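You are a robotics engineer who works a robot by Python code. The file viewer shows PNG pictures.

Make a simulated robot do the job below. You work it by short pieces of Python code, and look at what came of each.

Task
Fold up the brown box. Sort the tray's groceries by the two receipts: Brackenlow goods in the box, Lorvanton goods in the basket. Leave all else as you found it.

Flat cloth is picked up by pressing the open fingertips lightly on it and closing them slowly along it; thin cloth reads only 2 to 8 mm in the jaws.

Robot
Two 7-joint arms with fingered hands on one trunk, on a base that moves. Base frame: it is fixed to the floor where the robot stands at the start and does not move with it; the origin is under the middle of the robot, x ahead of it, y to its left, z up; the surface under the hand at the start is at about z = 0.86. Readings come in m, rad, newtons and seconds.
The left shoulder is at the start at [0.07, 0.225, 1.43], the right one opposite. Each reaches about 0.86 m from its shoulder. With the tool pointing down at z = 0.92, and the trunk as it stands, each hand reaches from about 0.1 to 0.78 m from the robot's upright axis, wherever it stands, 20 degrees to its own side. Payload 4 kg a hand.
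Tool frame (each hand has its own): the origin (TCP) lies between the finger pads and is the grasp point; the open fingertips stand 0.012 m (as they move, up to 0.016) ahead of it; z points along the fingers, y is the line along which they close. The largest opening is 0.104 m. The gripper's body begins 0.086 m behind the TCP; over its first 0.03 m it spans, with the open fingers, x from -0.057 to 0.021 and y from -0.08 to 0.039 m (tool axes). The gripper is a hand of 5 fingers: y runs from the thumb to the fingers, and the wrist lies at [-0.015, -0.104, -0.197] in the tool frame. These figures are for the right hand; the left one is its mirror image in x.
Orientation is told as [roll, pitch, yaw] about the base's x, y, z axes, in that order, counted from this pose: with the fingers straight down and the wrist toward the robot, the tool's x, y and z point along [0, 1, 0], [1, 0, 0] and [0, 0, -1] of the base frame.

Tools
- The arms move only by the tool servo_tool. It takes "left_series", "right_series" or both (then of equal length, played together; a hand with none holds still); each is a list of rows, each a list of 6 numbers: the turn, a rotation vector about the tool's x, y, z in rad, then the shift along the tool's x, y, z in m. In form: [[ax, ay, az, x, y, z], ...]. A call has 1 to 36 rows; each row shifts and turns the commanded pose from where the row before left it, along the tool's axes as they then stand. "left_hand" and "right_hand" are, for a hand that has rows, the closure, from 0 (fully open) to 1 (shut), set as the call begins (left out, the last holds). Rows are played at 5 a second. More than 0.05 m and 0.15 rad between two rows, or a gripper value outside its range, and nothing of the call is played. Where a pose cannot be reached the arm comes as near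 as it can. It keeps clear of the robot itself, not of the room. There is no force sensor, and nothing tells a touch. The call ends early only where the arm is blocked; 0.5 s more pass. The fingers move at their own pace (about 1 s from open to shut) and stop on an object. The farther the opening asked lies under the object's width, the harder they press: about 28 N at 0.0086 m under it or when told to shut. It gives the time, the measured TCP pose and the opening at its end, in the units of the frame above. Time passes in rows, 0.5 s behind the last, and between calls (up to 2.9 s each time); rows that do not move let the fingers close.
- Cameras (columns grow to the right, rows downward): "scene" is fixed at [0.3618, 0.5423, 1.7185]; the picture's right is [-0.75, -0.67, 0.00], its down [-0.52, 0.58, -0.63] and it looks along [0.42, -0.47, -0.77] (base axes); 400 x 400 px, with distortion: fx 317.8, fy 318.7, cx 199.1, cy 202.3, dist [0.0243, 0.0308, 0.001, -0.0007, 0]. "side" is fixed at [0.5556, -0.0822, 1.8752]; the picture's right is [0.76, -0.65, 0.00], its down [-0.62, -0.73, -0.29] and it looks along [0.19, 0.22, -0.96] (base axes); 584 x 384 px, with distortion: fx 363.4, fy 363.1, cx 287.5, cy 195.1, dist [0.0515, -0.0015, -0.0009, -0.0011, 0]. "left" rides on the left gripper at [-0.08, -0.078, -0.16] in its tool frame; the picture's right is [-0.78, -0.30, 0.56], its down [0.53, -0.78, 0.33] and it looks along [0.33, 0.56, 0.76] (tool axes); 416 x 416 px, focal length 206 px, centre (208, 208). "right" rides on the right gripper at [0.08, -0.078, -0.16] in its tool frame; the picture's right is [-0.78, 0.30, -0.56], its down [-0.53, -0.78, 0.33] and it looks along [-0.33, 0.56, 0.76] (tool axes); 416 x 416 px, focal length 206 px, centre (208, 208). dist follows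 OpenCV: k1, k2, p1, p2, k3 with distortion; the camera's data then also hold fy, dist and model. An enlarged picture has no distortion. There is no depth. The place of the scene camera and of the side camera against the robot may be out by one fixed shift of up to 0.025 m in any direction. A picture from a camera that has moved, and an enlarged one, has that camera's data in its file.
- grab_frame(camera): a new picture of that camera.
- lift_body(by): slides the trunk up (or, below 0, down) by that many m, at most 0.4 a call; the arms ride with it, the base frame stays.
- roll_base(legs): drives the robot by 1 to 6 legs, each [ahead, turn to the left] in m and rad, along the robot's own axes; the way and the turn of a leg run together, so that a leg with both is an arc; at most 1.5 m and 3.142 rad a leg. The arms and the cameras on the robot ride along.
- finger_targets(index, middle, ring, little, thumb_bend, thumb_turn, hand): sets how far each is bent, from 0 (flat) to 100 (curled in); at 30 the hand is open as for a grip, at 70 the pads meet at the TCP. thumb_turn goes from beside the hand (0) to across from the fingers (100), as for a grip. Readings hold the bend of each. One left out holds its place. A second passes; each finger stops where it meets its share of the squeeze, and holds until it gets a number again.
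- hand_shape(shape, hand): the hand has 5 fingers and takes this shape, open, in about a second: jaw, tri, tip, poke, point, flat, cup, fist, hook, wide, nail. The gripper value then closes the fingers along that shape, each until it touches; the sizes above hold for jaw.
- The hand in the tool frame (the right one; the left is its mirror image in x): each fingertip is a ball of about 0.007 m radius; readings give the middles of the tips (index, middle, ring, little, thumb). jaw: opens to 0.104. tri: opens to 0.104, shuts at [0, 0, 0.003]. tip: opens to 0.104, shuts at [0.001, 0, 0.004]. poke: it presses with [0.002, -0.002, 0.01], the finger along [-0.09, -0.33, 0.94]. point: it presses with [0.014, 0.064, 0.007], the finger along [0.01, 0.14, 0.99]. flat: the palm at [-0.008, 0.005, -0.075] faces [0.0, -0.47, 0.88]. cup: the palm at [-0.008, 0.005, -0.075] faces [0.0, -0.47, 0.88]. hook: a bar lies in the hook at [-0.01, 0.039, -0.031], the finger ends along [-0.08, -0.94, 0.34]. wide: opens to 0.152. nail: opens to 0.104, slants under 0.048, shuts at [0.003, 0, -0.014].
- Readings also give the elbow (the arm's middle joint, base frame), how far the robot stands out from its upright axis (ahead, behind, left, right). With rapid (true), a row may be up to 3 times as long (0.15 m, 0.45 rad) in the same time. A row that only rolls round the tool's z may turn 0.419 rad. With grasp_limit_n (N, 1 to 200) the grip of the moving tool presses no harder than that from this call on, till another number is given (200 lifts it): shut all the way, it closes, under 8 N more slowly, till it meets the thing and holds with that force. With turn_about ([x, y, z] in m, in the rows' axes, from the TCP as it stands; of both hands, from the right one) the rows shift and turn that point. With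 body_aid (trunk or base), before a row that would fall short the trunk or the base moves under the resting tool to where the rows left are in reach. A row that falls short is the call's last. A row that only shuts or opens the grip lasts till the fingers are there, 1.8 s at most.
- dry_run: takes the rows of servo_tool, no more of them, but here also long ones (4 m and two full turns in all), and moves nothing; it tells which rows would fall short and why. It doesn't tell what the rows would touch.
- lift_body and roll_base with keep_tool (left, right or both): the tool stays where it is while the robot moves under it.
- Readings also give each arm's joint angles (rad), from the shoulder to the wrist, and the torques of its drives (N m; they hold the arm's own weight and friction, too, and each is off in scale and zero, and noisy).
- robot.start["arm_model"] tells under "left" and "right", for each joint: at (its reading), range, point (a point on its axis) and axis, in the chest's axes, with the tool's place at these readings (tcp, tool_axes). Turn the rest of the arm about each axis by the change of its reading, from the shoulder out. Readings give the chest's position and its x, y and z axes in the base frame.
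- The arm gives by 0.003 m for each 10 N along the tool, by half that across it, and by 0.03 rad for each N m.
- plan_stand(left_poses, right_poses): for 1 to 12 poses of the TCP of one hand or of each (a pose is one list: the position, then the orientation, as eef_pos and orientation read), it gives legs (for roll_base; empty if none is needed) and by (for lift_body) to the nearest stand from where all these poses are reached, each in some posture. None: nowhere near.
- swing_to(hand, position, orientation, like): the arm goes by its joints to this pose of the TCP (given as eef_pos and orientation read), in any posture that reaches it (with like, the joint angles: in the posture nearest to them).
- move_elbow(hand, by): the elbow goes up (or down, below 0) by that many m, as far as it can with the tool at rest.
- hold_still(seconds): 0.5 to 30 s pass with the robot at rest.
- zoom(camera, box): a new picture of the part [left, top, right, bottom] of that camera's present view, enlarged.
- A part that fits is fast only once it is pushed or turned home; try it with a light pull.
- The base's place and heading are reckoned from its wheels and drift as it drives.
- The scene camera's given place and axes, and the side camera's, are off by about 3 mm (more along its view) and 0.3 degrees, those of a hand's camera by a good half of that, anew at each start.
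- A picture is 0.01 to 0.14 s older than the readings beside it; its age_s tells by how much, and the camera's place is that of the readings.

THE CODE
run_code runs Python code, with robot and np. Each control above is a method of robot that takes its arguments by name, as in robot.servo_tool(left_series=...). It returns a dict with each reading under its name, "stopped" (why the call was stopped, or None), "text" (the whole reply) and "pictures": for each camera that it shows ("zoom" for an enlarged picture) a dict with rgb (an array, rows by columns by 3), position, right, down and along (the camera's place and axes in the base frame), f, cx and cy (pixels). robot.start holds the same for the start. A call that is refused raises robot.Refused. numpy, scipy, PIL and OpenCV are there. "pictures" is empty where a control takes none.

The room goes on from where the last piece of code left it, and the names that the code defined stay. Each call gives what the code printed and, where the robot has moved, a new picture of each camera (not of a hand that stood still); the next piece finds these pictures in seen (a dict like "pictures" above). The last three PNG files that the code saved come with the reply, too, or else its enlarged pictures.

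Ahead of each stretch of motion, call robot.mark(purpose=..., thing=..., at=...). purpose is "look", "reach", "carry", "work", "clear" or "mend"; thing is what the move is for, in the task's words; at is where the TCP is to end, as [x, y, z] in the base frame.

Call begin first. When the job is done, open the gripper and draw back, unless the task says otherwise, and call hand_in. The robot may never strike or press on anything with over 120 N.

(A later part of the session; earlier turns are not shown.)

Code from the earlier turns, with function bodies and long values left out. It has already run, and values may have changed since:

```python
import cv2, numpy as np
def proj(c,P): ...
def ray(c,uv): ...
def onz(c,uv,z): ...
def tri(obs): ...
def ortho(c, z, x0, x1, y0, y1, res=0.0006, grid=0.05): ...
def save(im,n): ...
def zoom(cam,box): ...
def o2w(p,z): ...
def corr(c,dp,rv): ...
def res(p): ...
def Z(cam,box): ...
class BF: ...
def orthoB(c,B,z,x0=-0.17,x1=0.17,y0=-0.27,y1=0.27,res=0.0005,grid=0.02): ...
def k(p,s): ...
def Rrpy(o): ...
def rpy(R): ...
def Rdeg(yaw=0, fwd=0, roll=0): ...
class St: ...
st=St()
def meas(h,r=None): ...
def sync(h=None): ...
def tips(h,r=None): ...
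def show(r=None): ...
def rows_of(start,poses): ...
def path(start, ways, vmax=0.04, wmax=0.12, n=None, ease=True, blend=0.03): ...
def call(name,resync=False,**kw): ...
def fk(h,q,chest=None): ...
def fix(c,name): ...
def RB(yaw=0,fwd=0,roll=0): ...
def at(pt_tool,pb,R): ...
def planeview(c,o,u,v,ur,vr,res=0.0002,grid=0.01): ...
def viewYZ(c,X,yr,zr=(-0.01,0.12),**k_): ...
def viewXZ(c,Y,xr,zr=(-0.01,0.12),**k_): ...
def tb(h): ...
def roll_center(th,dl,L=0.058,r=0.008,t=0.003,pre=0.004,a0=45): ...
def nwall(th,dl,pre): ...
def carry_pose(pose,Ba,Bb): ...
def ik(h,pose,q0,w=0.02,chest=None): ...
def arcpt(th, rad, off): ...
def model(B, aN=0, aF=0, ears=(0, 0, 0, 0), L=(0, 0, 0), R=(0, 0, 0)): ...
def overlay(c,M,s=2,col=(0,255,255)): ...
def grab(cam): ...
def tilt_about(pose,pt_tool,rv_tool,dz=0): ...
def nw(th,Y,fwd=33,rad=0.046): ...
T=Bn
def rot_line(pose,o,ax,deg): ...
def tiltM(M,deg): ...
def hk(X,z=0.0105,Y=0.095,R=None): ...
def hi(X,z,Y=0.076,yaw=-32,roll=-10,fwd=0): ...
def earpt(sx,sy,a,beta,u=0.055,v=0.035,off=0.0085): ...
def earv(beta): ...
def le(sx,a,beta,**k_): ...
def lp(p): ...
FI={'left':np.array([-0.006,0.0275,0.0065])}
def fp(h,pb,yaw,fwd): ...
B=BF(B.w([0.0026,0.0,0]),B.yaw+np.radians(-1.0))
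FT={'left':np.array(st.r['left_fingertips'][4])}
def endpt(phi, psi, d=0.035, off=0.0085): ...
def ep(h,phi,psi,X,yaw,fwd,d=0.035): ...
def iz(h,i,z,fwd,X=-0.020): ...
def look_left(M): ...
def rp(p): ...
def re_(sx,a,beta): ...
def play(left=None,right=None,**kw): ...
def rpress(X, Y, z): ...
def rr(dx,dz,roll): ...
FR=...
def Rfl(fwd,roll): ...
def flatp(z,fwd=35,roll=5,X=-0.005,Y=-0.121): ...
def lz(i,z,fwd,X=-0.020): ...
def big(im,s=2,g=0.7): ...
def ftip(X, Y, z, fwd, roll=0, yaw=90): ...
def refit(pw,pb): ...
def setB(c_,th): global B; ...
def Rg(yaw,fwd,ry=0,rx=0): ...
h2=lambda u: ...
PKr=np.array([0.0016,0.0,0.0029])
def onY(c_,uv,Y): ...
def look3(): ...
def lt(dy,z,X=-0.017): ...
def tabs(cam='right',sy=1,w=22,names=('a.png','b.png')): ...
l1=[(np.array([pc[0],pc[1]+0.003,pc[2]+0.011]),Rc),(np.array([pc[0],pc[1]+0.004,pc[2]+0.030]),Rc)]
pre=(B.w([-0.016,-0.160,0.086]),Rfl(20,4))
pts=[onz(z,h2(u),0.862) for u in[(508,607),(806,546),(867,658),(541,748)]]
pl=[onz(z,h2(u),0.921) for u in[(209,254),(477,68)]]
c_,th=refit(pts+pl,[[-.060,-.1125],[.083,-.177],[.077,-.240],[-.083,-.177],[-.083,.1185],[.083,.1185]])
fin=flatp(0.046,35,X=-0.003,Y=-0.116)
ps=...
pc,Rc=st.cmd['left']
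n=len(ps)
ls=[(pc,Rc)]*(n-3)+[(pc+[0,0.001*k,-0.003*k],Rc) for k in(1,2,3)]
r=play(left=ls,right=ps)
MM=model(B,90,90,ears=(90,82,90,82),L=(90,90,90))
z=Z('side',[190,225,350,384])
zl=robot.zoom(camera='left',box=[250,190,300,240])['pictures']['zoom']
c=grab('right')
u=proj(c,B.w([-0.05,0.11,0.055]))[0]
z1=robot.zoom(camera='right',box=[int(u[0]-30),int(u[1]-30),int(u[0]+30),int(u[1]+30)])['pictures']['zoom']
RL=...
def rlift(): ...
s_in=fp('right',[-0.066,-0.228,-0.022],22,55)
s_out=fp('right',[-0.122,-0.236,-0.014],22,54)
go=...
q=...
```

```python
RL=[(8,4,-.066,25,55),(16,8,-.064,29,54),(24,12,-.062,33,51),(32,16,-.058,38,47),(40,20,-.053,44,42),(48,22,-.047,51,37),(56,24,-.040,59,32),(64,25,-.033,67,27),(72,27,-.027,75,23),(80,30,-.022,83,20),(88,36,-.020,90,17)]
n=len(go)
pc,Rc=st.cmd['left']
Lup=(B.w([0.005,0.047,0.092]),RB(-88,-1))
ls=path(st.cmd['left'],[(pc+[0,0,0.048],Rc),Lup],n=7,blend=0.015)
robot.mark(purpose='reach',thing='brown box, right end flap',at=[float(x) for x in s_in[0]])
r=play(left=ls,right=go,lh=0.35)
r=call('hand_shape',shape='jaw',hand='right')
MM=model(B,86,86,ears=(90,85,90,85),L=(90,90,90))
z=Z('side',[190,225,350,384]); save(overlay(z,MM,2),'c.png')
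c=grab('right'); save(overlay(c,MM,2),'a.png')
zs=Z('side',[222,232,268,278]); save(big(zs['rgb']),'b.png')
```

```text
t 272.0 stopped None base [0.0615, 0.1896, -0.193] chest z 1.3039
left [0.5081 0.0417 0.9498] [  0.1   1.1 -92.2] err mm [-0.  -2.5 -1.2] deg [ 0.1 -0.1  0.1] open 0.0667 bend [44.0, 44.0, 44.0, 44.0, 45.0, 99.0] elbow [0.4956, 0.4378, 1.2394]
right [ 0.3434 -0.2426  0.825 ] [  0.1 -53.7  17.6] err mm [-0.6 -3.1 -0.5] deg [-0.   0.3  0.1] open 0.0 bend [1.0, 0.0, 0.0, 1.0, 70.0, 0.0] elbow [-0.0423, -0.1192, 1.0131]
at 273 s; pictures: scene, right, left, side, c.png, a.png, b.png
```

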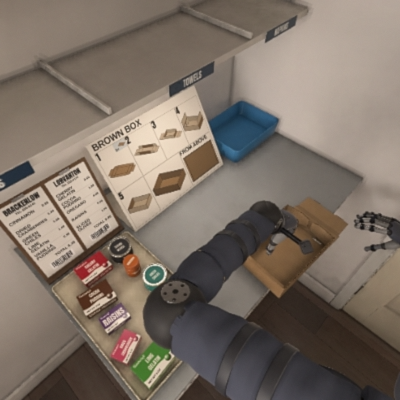

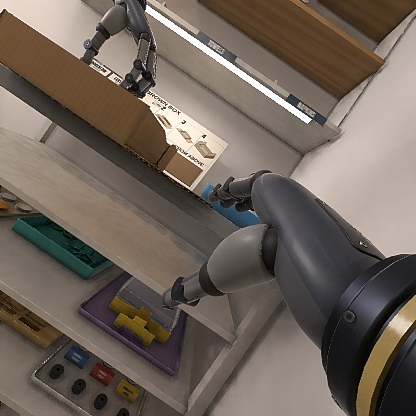

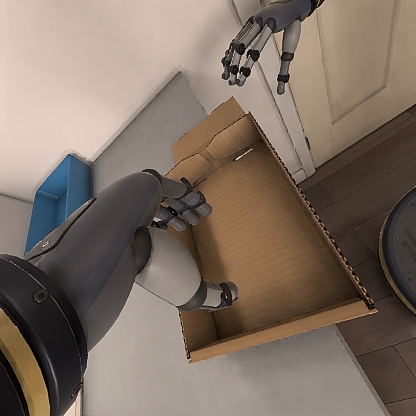

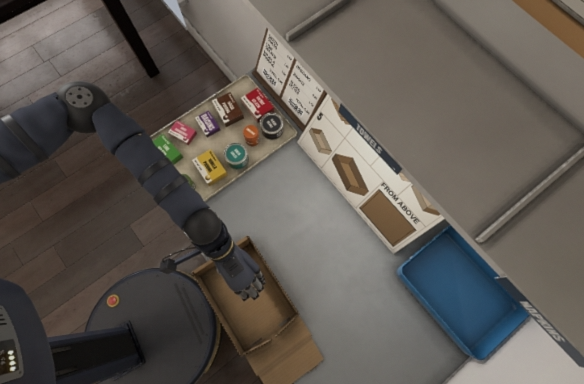

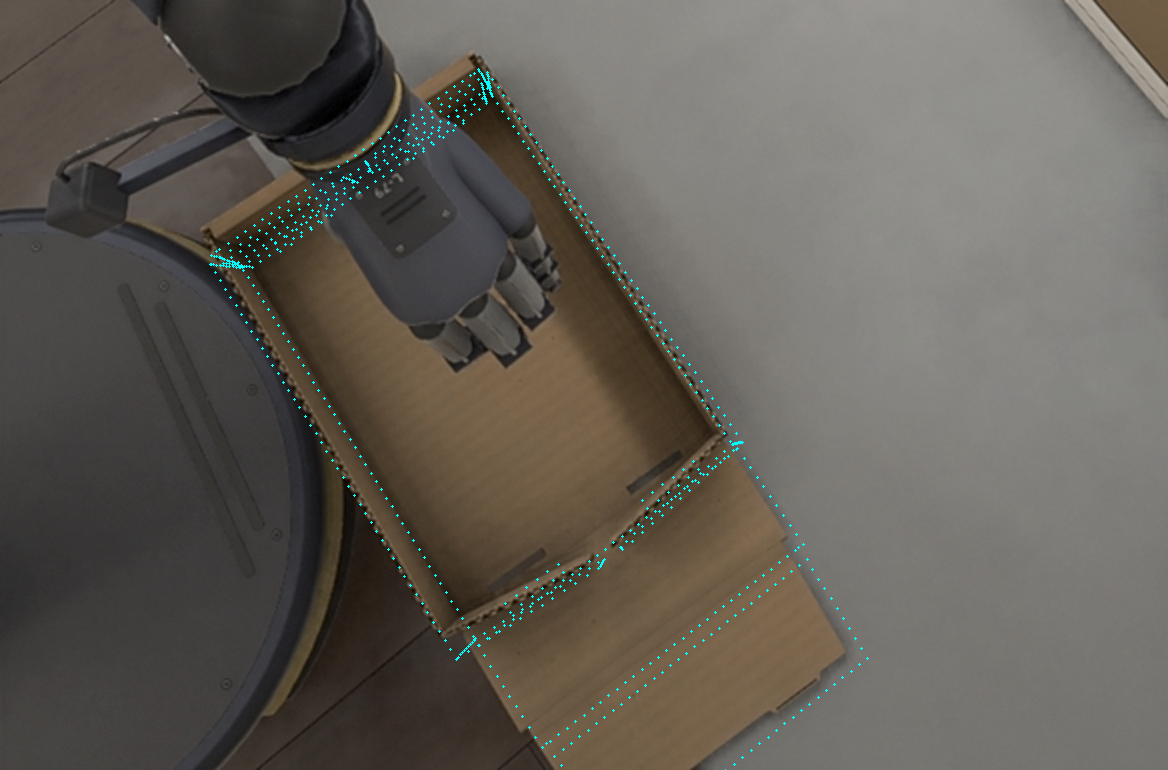

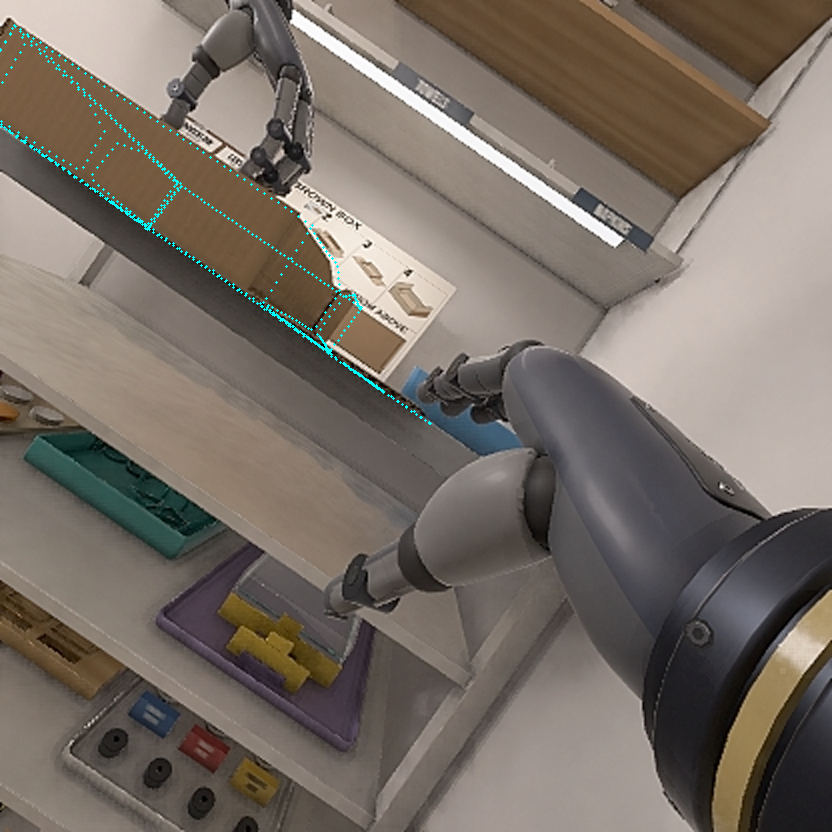

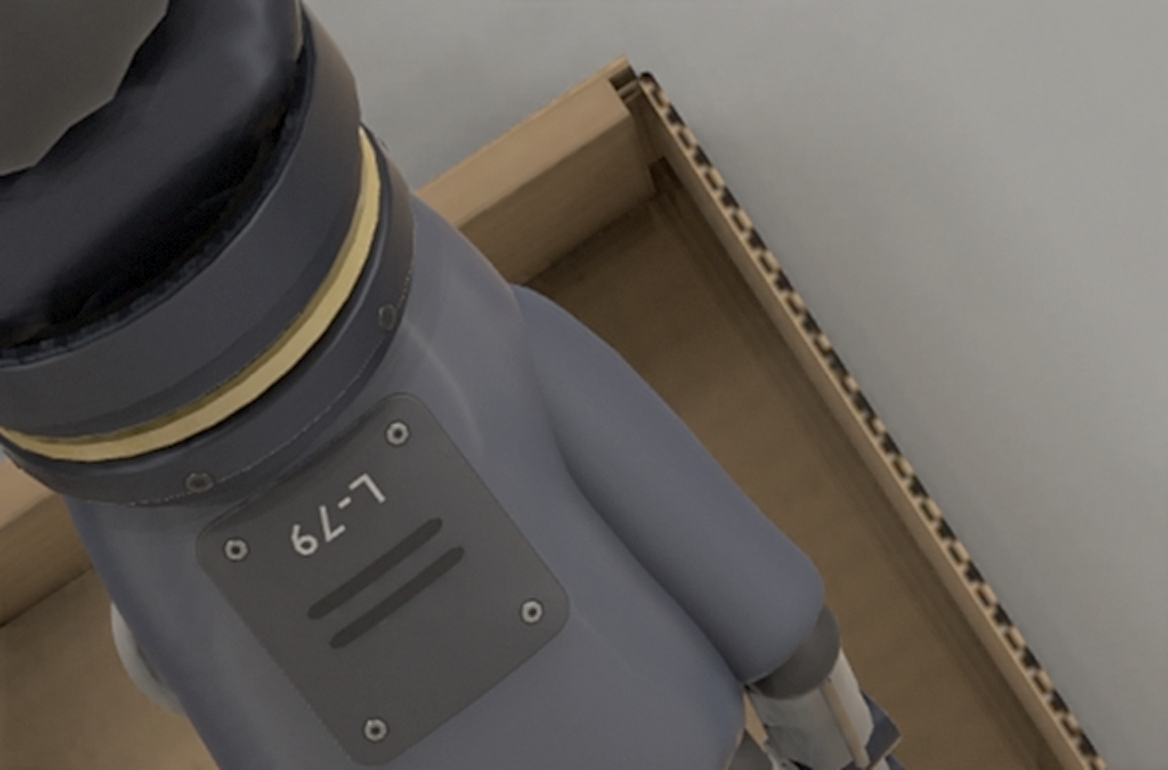

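```python
pts=[onz(z,h2(u),0.862) for u in[(491,592),(545,551),(629,490),(683,454),(785,540),(846,651),(522,733)]]; pl=[onz(z,h2(u),0.9205) for u in[(202,231),(471,53)]]
c_,th=refit(pts+pl,[[-.060,-.1125],[-.027,-.1125],[.027,-.1125],[.060,-.1125],[.083,-.177],[.077,-.240],[-.083,-.177],[-.083,.120],[.083,.120]]); setB(c_,th)
print('table edge in B',[np.round(B.b(T.w([-0.056,y,0])),3) for y in(-0.24,0,0.12)])
Lh=(B.w([0.008,0.049,0.002]),RB(-88,-1.5))
ls=path(st.cmd['left'],[(B.w([0.008,0.046,0.018]),Lh[1])],vmax=0.035)+[(B.w([0.008,0.047,0.009]),Lh[1]),Lh]
s_in=fp('right',[-0.066,-0.228,-0.024],22,55)
rs=path(st.cmd['right'],[fp('right',[-0.100,-0.230,-0.026],22,55),s_in],n=len(ls),blend=0.01)
play(left=ls,right=rs,dry=True)
r=play(left=ls,right=rs,rh=0.605)
print(tb('left')); print(tb('right'))
MM=model(B,88,88,ears=(90,83,90,83),L=(90,90,90))
z=Z('side',[190,225,350,384]); save(overlay(z,MM,2),'c.png')
c=grab('right'); save(overlay(c,MM,2),'a.png')
```

```text
res mm [[-0.2, 0.2], [-1.3, -0.7], [-0.4, -1.0], [-1.0, 0.2], [2.0, 0.7], [0.7, -0.9], [-0.4, 0.7], [-0.3, 0.8], [0.8, 0.1]] c [0.4999 0.0077] yaw -5.75
table edge in B [array([-0.018, -0.249,  0.   ]), array([-0.036, -0.01 ,  0.   ]), array([-0.044,  0.11 ,  0.   ])]
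every row is in reach
left fingertips at the last pose, as now bent (base frame): [[0.505, 0.013, 0.854], [0.522, 0.013, 0.855], [0.538, 0.011, 0.858], [0.552, 0.009, 0.871], [0.516, 0.096, 0.858]]
right fingertips at the last pose, as now bent (base frame): [[0.427, -0.21, 0.863], [0.434, -0.225, 0.863], [0.436, -0.242, 0.867], [0.424, -0.263, 0.877], [0.364, -0.229, 0.768]]
t 274.8 stopped None base [0.0615, 0.1896, -0.193] chest z 1.3038
left [0.5137 0.0492 0.8736] [  0.3   0.  -93.6] err mm [ 0.9 -6.5 12.6] deg [-1.5 -0.2  0.2] open 0.0656 bend [44.0, 45.0, 44.0, 44.0, 45.0, 99.0] elbow [0.4843, 0.431, 1.1959]
right [ 0.3927 -0.2247  0.8165] [  0.5 -54.9  15.8] err mm [-2.9 -1.4  1.4] deg [ 0.3  0.1 -0. ] open 0.0398 bend [55.0, 54.0, 54.0, 54.0, 55.0, 100.0] elbow [-0.0117, -0.1144, 0.997]
[[0.0047 0.001  0.0108]
 [0.0216 0.0034 0.0112]
 [0.0383 0.0024 0.0144]
 [0.053  0.0021 0.0275]
 [0.0088 0.0845 0.0112]]
[[-0.0681 -0.2285 -0.0219]
 [-0.0611 -0.2445 -0.0222]
 [-0.0584 -0.2611 -0.0199]
 [-0.0605 -0.2787 -0.0113]
 [-0.0955 -0.2471 -0.0672]]
at 275 s; pictures: scene, right, left, side, c.png, a.png
```

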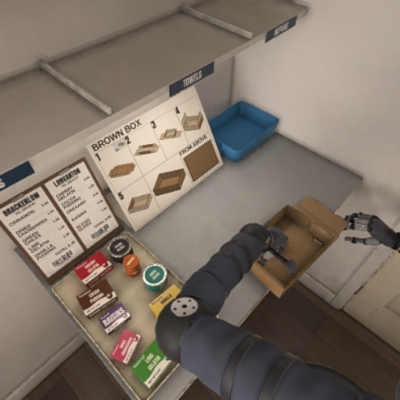

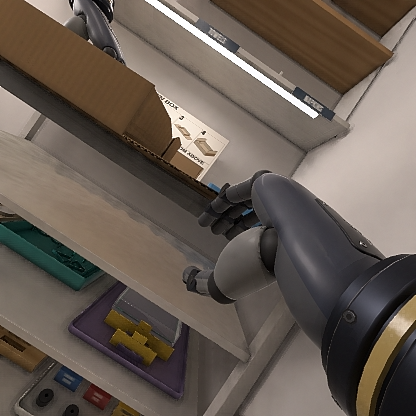

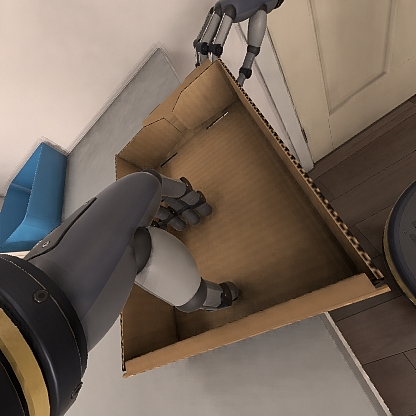

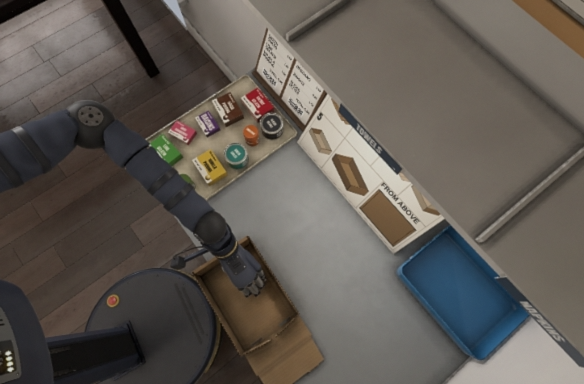

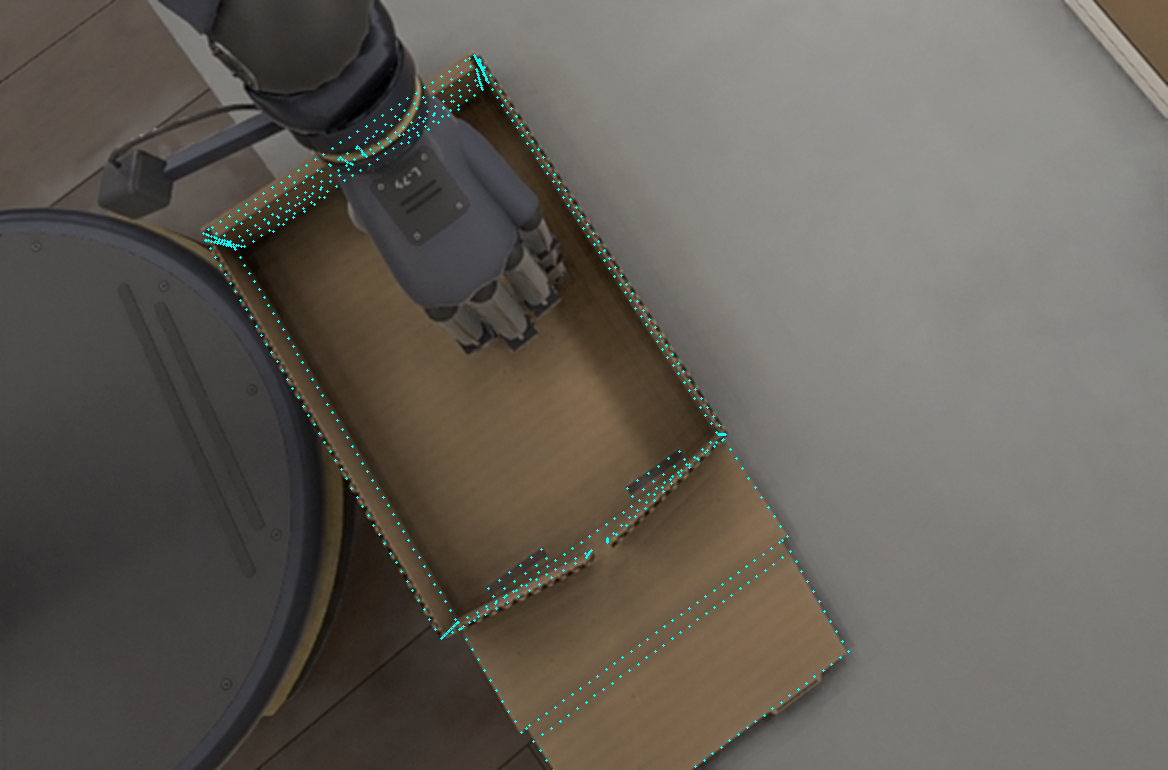

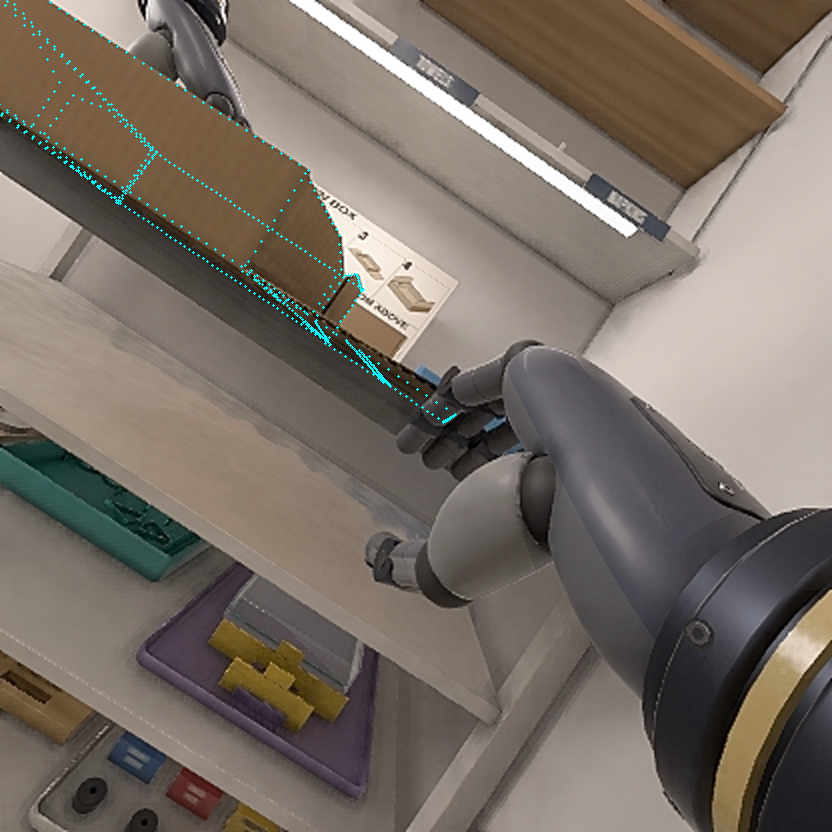

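```python
ds=[0.036,0.032,0.030,0.030,0.032,0.035,0.039,0.043,0.045,0.045,0.045]
rs=[fp('right',[-0.065,-0.224,-0.010],23,55)]+[ep('right',a,b,X+0.003,y,f,d) for (a,b,X,y,f),d in zip(RL,ds)]+[ep('right',91,b,-0.017,90,f,d) for b,f,d in((50,15,.044),(65,11,.042),(80,7,.039))]
play(right=rs,dry=True)
robot.mark(purpose='work',thing='brown box, right end flap',at=[float(x) for x in rs[-1][0]])
r=play(right=rs)
print(tb('left')); print(tb('right'))
MM=model(B,88,88,ears=(90,90,90,90),L=(90,90,90),R=(91,40,40))
z=Z('side',[190,225,350,384]); save(overlay(z,MM,2),'c.png')
c=grab('right'); save(overlay(c,MM,2),'a.png')
c=grab('left'); save(overlay(c,MM,2),'b.png')
```

```text
every row is in reach
right fingertips at the last pose, as now bent (base frame): [[0.475, -0.068, 0.94], [0.492, -0.069, 0.94], [0.508, -0.071, 0.944], [0.523, -0.072, 0.956], [0.475, -0.123, 0.934]]
Traceback (most recent call last):
  File "code138", line 5, in <module>
    r=play(right=rs)
  File "code74", line 6, in play
    r=_play0(left,right,**kw)
  File "code12", line 63, in play
    r=robot.servo_tool(**a,**kw); st.r=r
Refused: row 8 steps farther than a row can; nothing moved
at 275 s; pictures: scene, side
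```

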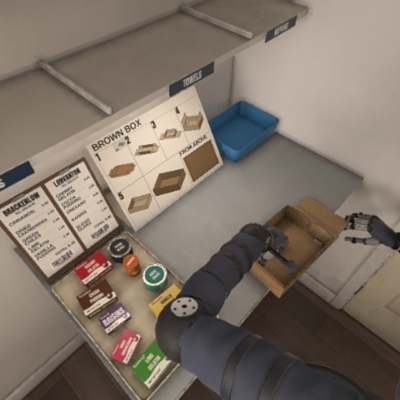

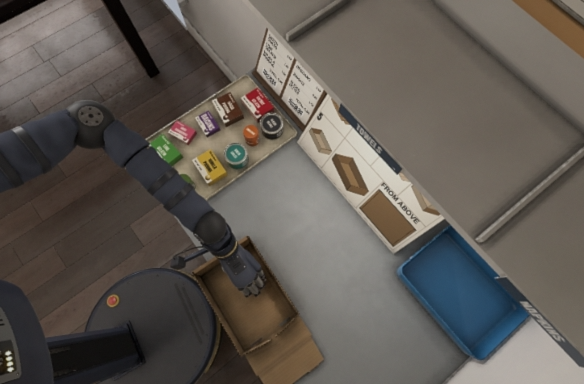

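```python
rs2=path(st.cmd['right'],rs,vmax=0.021,wmax=0.115,blend=0)
print(len(rs2),np.abs(np.linalg.norm(np.array(rows_of(st.cmd['right'],rs2))[:,:3],axis=1)).max())
r=play(right=rs2)
print(tb('left')); print(tb('right'))
MM=model(B,88,88,ears=(90,90,90,90),L=(90,90,90),R=(91,40,40))
z=Z('side',[190,225,350,384]); save(overlay(z,MM,2),'c.png')
c=grab('right'); save(overlay(c,MM,2),'a.png')
c=grab('left'); save(overlay(c,MM,2),'b.png')
```

```text
18 0.10719951058872226
t 278.9 stopped None base [0.0615, 0.1896, -0.193] chest z 1.3031
left [0.514  0.0486 0.8742] [  0.5   0.2 -93.5] err mm [ 1.2 -7.1 13.2] deg [-1.3 -0.4  0.2] open 0.0667 bend [45.0, 45.0, 44.0, 44.0, 44.0, 99.0] elbow [0.4873, 0.4309, 1.1944]
right [ 0.4764 -0.0941  0.9421] [ 0.3 -7.2 84.4] err mm [-2.2 -0.8  3.1] deg [0.2 0.3 0.2] open 0.0408 bend [54.0, 54.0, 54.0, 54.0, 55.0, 100.0] elbow [0.1779, -0.2787, 1.0947]
[[0.006  0.0025 0.011 ]
 [0.022  0.0028 0.0116]
 [0.0387 0.0019 0.0149]
 [0.0533 0.0015 0.028 ]
 [0.0084 0.083  0.0127]]
[[-0.0192 -0.0757  0.0828]
 [-0.0028 -0.0753  0.0822]
 [ 0.0137 -0.076   0.0864]
 [ 0.0292 -0.0752  0.0984]
 [-0.0128 -0.1308  0.0763]]
at 279 s; pictures: scene, right, side, c.png, a.png, b.png
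```

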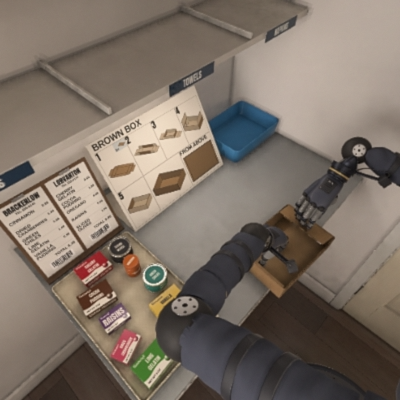

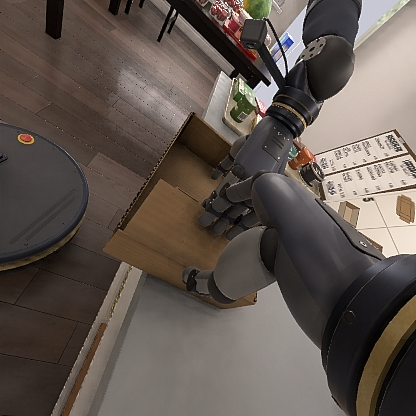

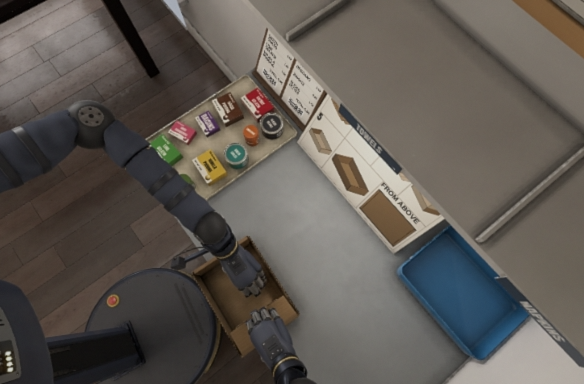

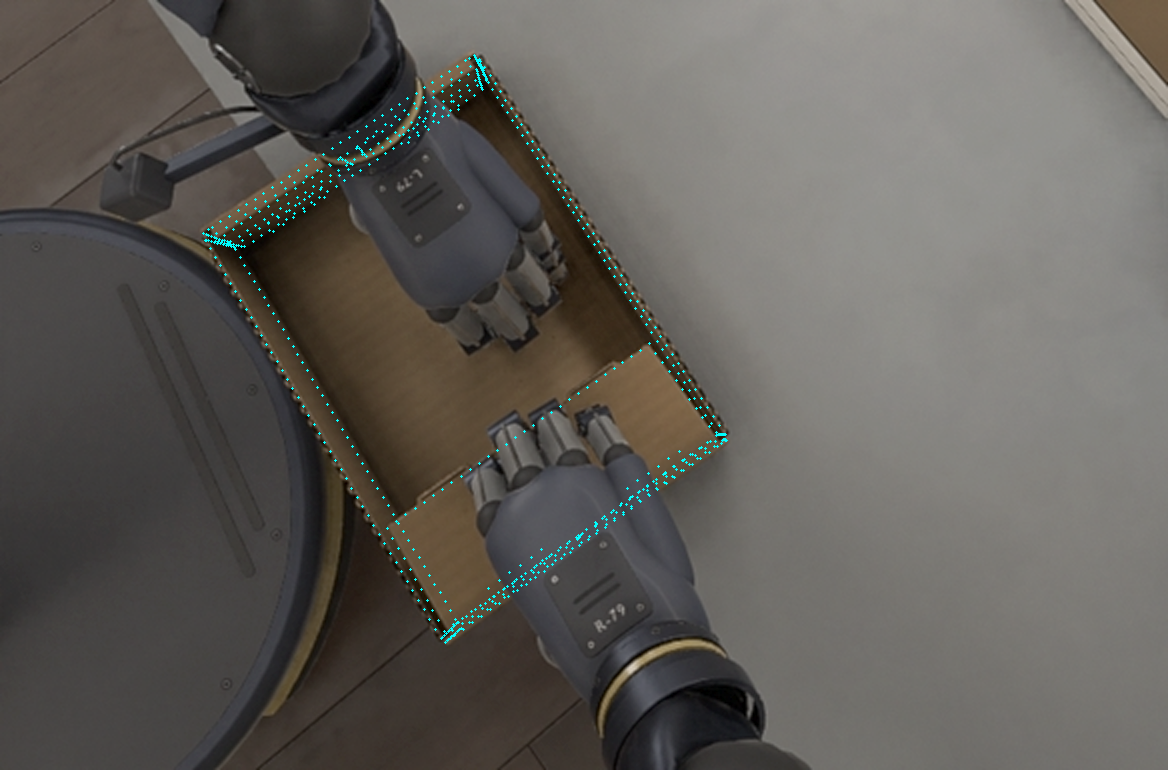

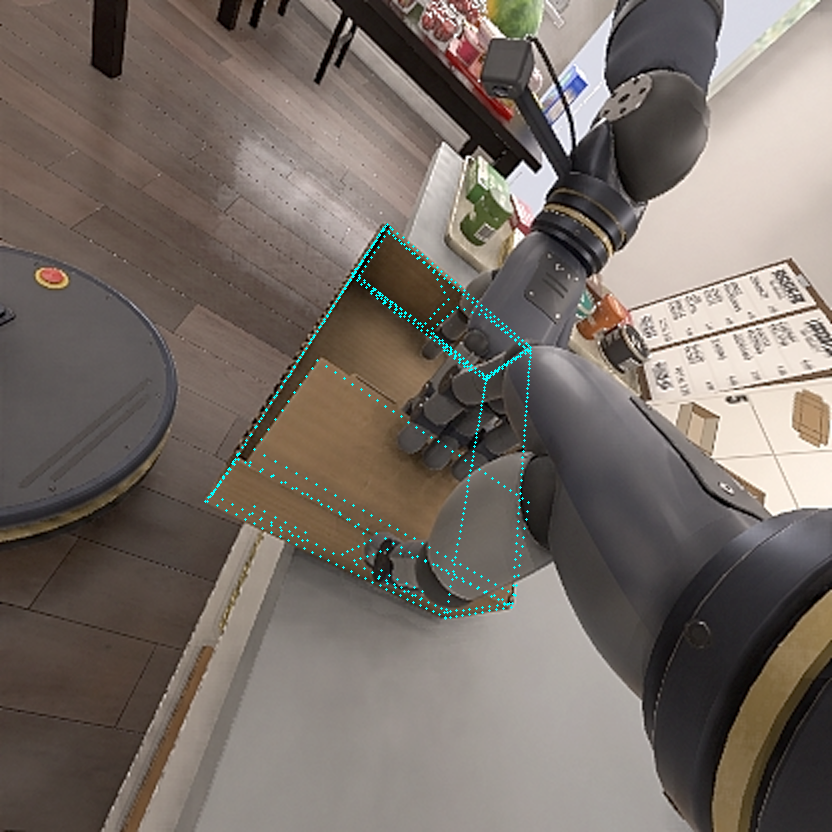

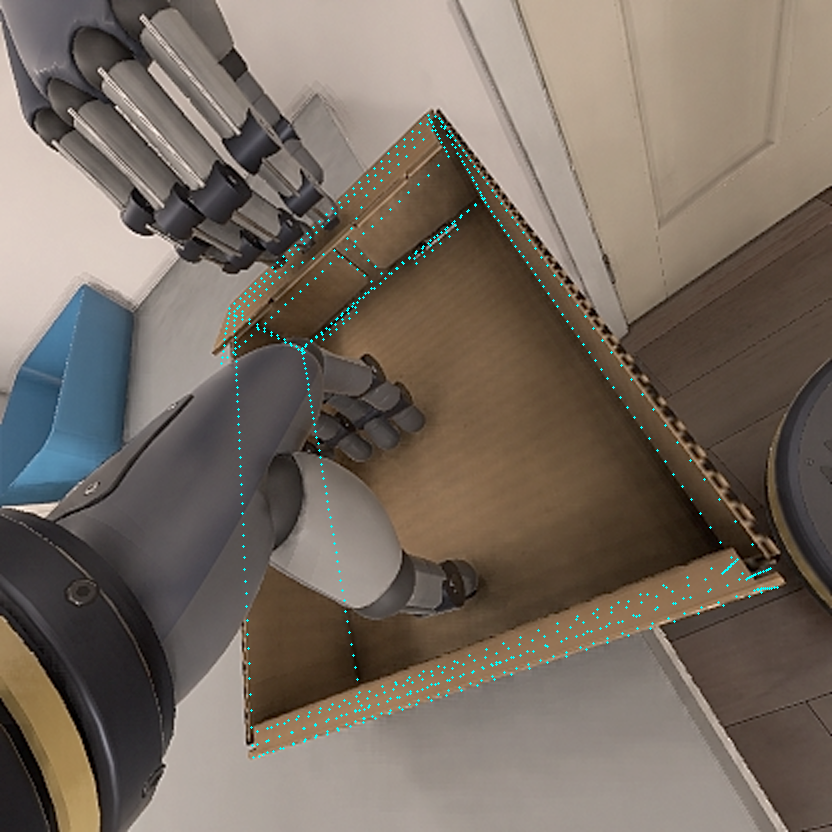

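```python
def rz(i,z,fwd,X=-0.019): return iz('right',i,z,fwd,X)
f2=[rz(0.0425,0.067,3),rz(0.0425,0.056,0),rz(0.042,0.044,-4),rz(0.040,0.033,-7),rz(0.036,0.025,-7),rz(0.0315,0.020,-5)]
r=play(right=f2,quiet=True); print(tb('right')[[0,1,4]])
r=play(right=[rz(0.0305,0.017,-4),rz(0.0305,0.015,-4),rz(0.0305,0.014,-4)],rh=1.0,grasp_limit_n=13)
print([l for l in r['text'].split('\n') if not l.startswith(('left_','right_','chest'))])
print(tb('left')); print(tb('right'))
MM=model(B,88,88,ears=(90,90,90,90),L=(90,90,90),R=(90,90,90))
z=Z('side',[190,225,350,384]); save(overlay(z,MM,2),'c.png')
tabs('left',-1,26)
```

```text
[[-0.0222 -0.0864  0.0249]
 [-0.0055 -0.0852  0.0247]
 [-0.0159 -0.1417  0.0299]]
t 281.6 stopped None base [0.0615, 0.1896, -0.193] chest z 1.3048
left [0.5138 0.0489 0.874 ] [  0.3   0.2 -93.7] err mm [ 1.  -6.8 13. ] deg [-1.3 -0.2  0.1] open 0.0638 bend [44.0, 45.0, 44.0, 44.0, 46.0, 99.0] elbow [0.485, 0.4307, 1.1939]
right [ 0.4724 -0.1055  0.8826] [-0.2  3.7 84.3] err mm [-3.  -0.7  4.2] deg [ 0.3 -0.2  0.1] open 0.0295 bend [54.0, 54.0, 56.0, 63.0, 64.0, 100.0] elbow [0.1801, -0.2713, 1.0844]
['t: 281.6', "right joints allow a turn about the tool's z of: [3.142, -2.443]", 'trunk travel left (down, up): [-0.8, 0.14]', 'robot x, y, heading: [0.0615, 0.1896, -0.193]', 'stands out: [0.535, 0.27, 0.39, 0.511]']
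[[0.0057 0.0028 0.0109]
 [0.0217 0.0031 0.0114]
 [0.0384 0.0021 0.0146]
 [0.053  0.0017 0.0277]
 [0.0081 0.0809 0.0117]]
[[-0.0219 -0.088   0.018 ]
 [-0.0046 -0.0874  0.0177]
 [ 0.0105 -0.0893  0.0219]
 [ 0.0268 -0.0958  0.0347]
 [-0.0166 -0.1328  0.0218]]
at 282 s; pictures: scene, right, side, c.png, a.png, b.png
```

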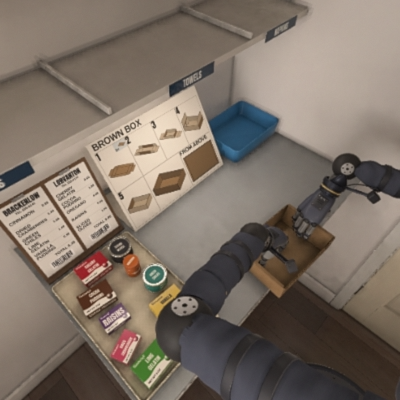

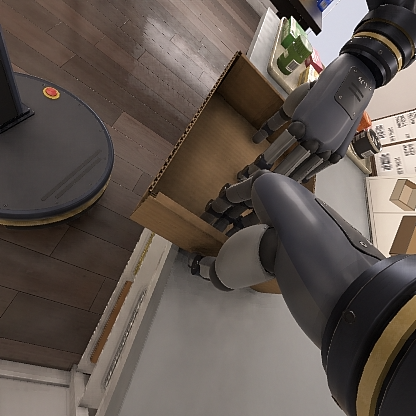

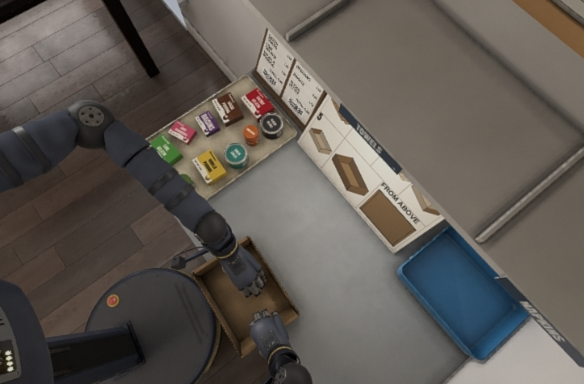

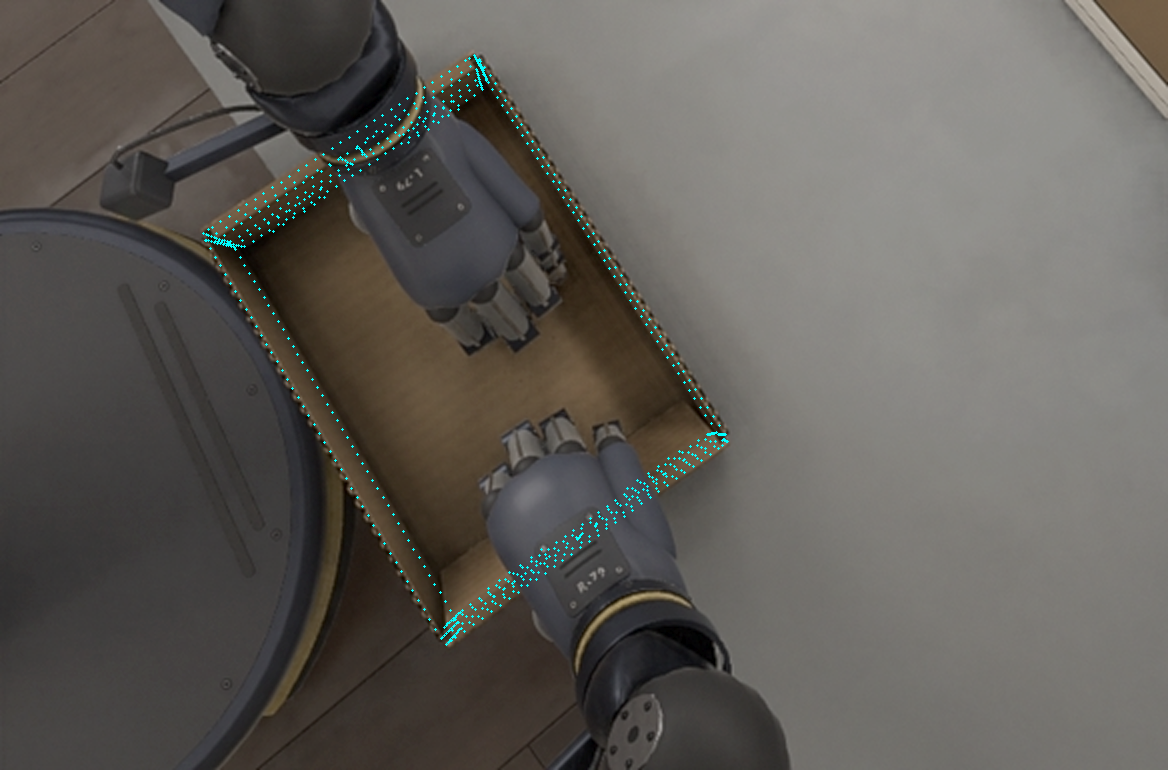

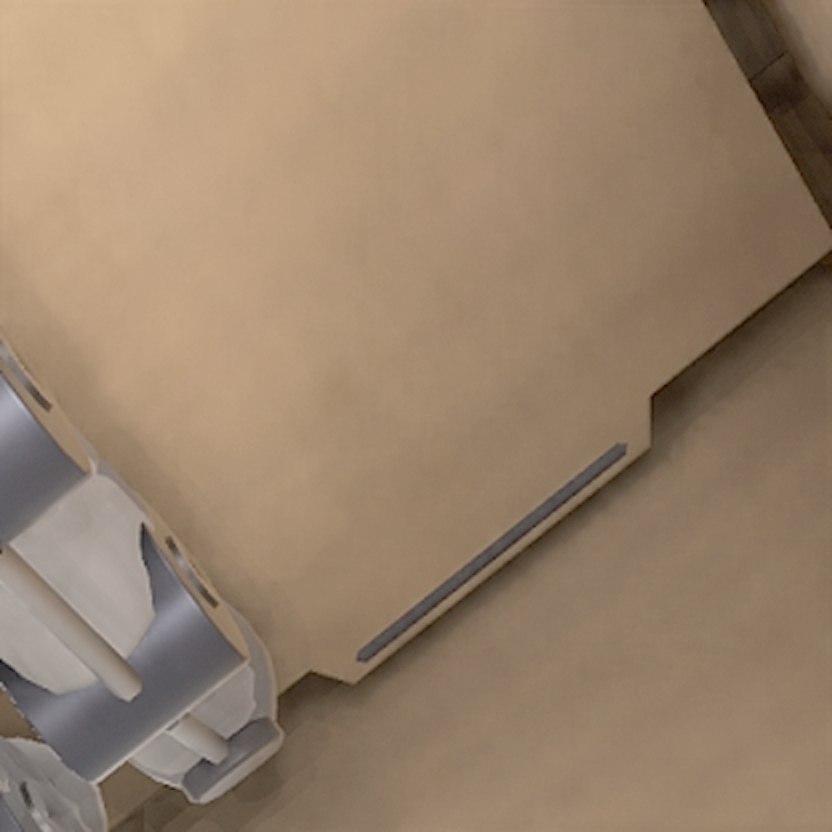

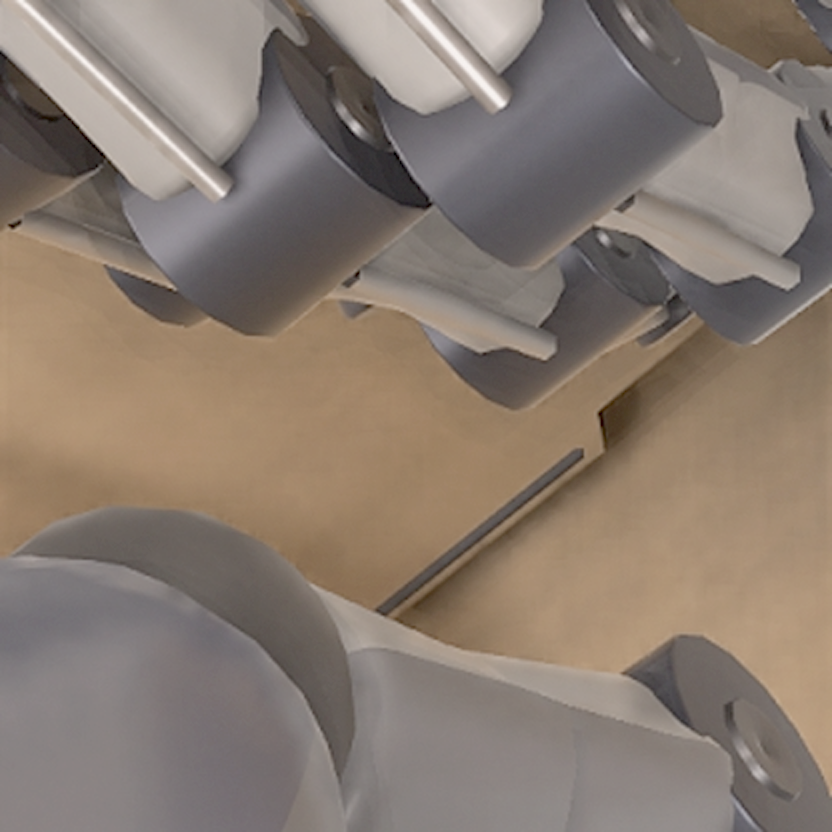

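```python
r=call('hold_still',seconds=0.8); show()
print(tb('right'))
tabs('left',-1,26)
```

```text
t 282.7 stopped None base [0.0615, 0.1896, -0.193] chest z 1.3048
left [0.5138 0.0487 0.874 ] [  0.3   0.1 -93.8] err mm [ 1. -7. 13.] deg [-1.5 -0.2 -0. ] open 0.0639 bend [45.0, 45.0, 44.0, 44.0, 46.0, 99.0] elbow [0.485, 0.4307, 1.1939]
right [ 0.4729 -0.1074  0.8803] [ 0.   3.6 84.2] err mm [-2.5 -2.6  1.9] deg [ 0.4 -0.  -0. ] open 0.0264 bend [56.0, 55.0, 57.0, 59.0, 67.0, 100.0] elbow [0.1801, -0.2713, 1.0844]
[[-0.0212 -0.0918  0.0162]
 [-0.005  -0.0919  0.0167]
 [ 0.0124 -0.0923  0.0197]
 [ 0.0265 -0.093   0.0315]
 [-0.0153 -0.1275  0.0202]]
at 283 s; pictures: scene, side, a.png, b.png
```

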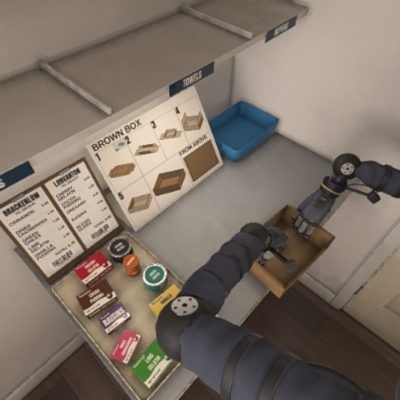

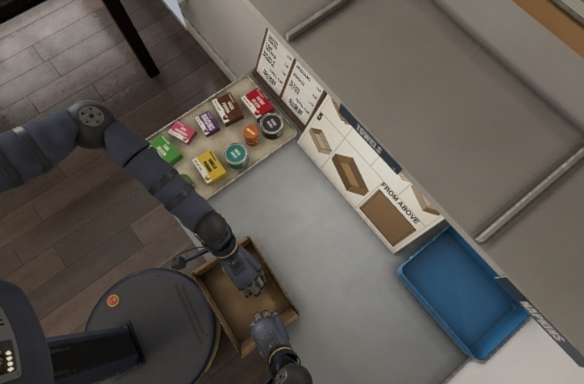

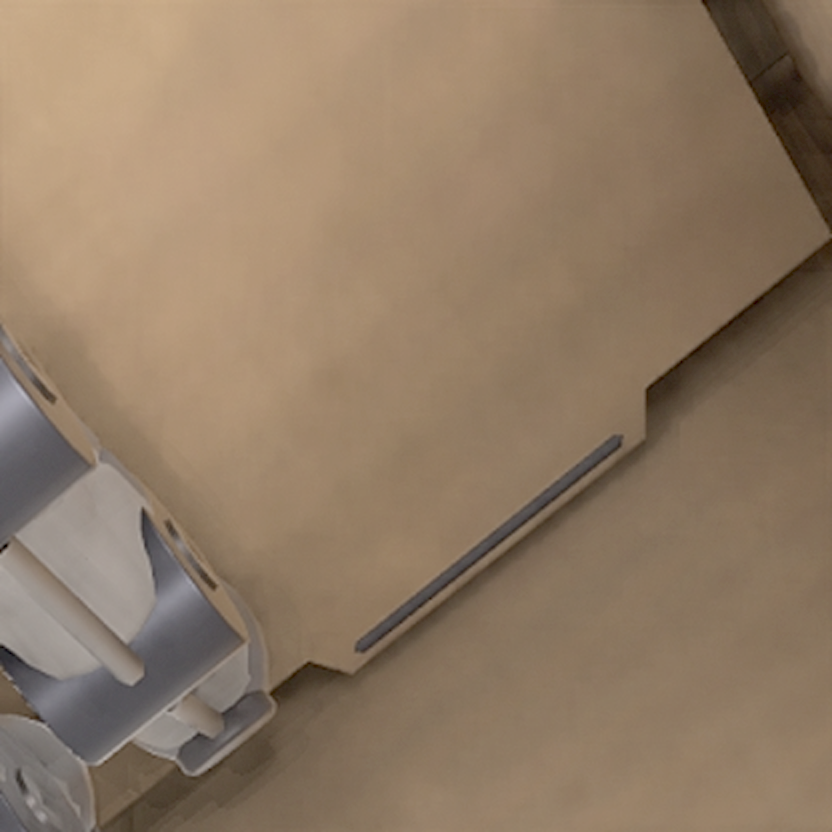

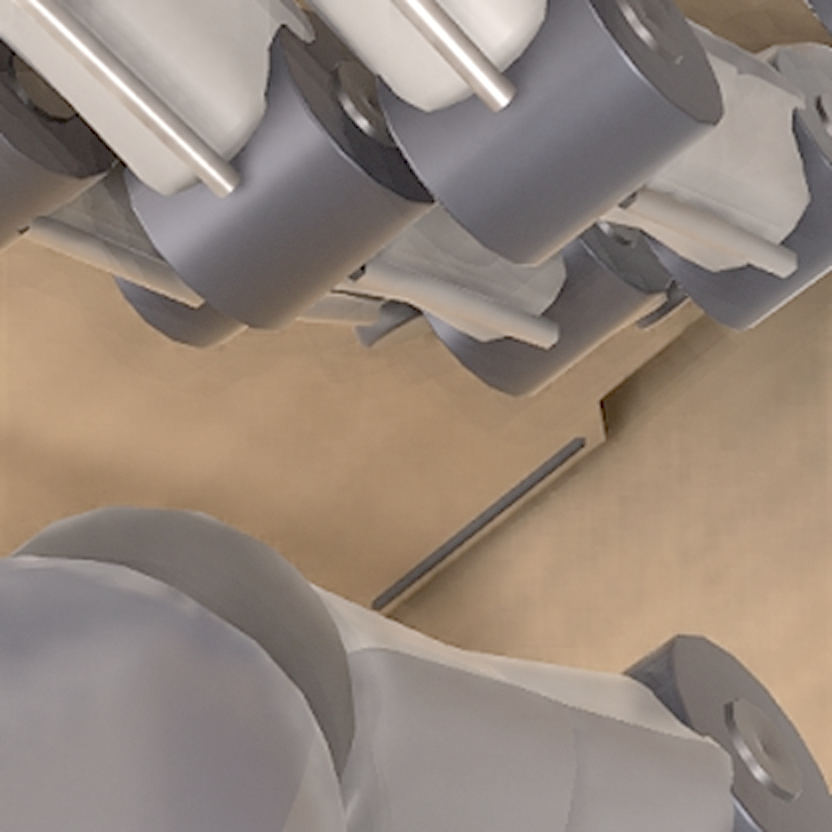

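```python
r=play(right=[rz(0.0295,0.016,-4),rz(0.0285,0.018,-4),rz(0.028,0.019,-4),rz(0.028,0.019,-4)],rh=1.0,grasp_limit_n=200)
print(tb('right'))
tabs('left',-1,26)
zr=robot.zoom(camera='right',box=[120,170,190,240])['pictures']['zoom']; save(big(zr['rgb']),'c.png')
```

```text
t 284.0 stopped None base [0.0615, 0.1896, -0.195] chest z 1.3046
left [0.5156 0.0481 0.8742] [  0.2   0.  -93.8] err mm [ 2.8 -7.6 13.2] deg [-1.5 -0.1 -0. ] open 0.0636 bend [45.0, 46.0, 44.0, 44.0, 45.0, 99.0] elbow [0.4876, 0.4331, 1.1933]
right [ 0.4727 -0.1134  0.8808] [ 0.2  4.1 84.3] err mm [-2.4 -6.1 -2.6] deg [-0.1  0.2  0. ] open 0.016 bend [64.0, 63.0, 63.0, 63.0, 73.0, 100.0] elbow [0.1762, -0.2728, 1.0838]
[[-0.021  -0.1065  0.0181]
 [-0.004  -0.1052  0.0183]
 [ 0.0116 -0.1053  0.0201]
 [ 0.0272 -0.1032  0.0323]
 [-0.0148 -0.1257  0.0224]]
at 284 s; pictures: scene, right, side, a.png, b.png, c.png
```

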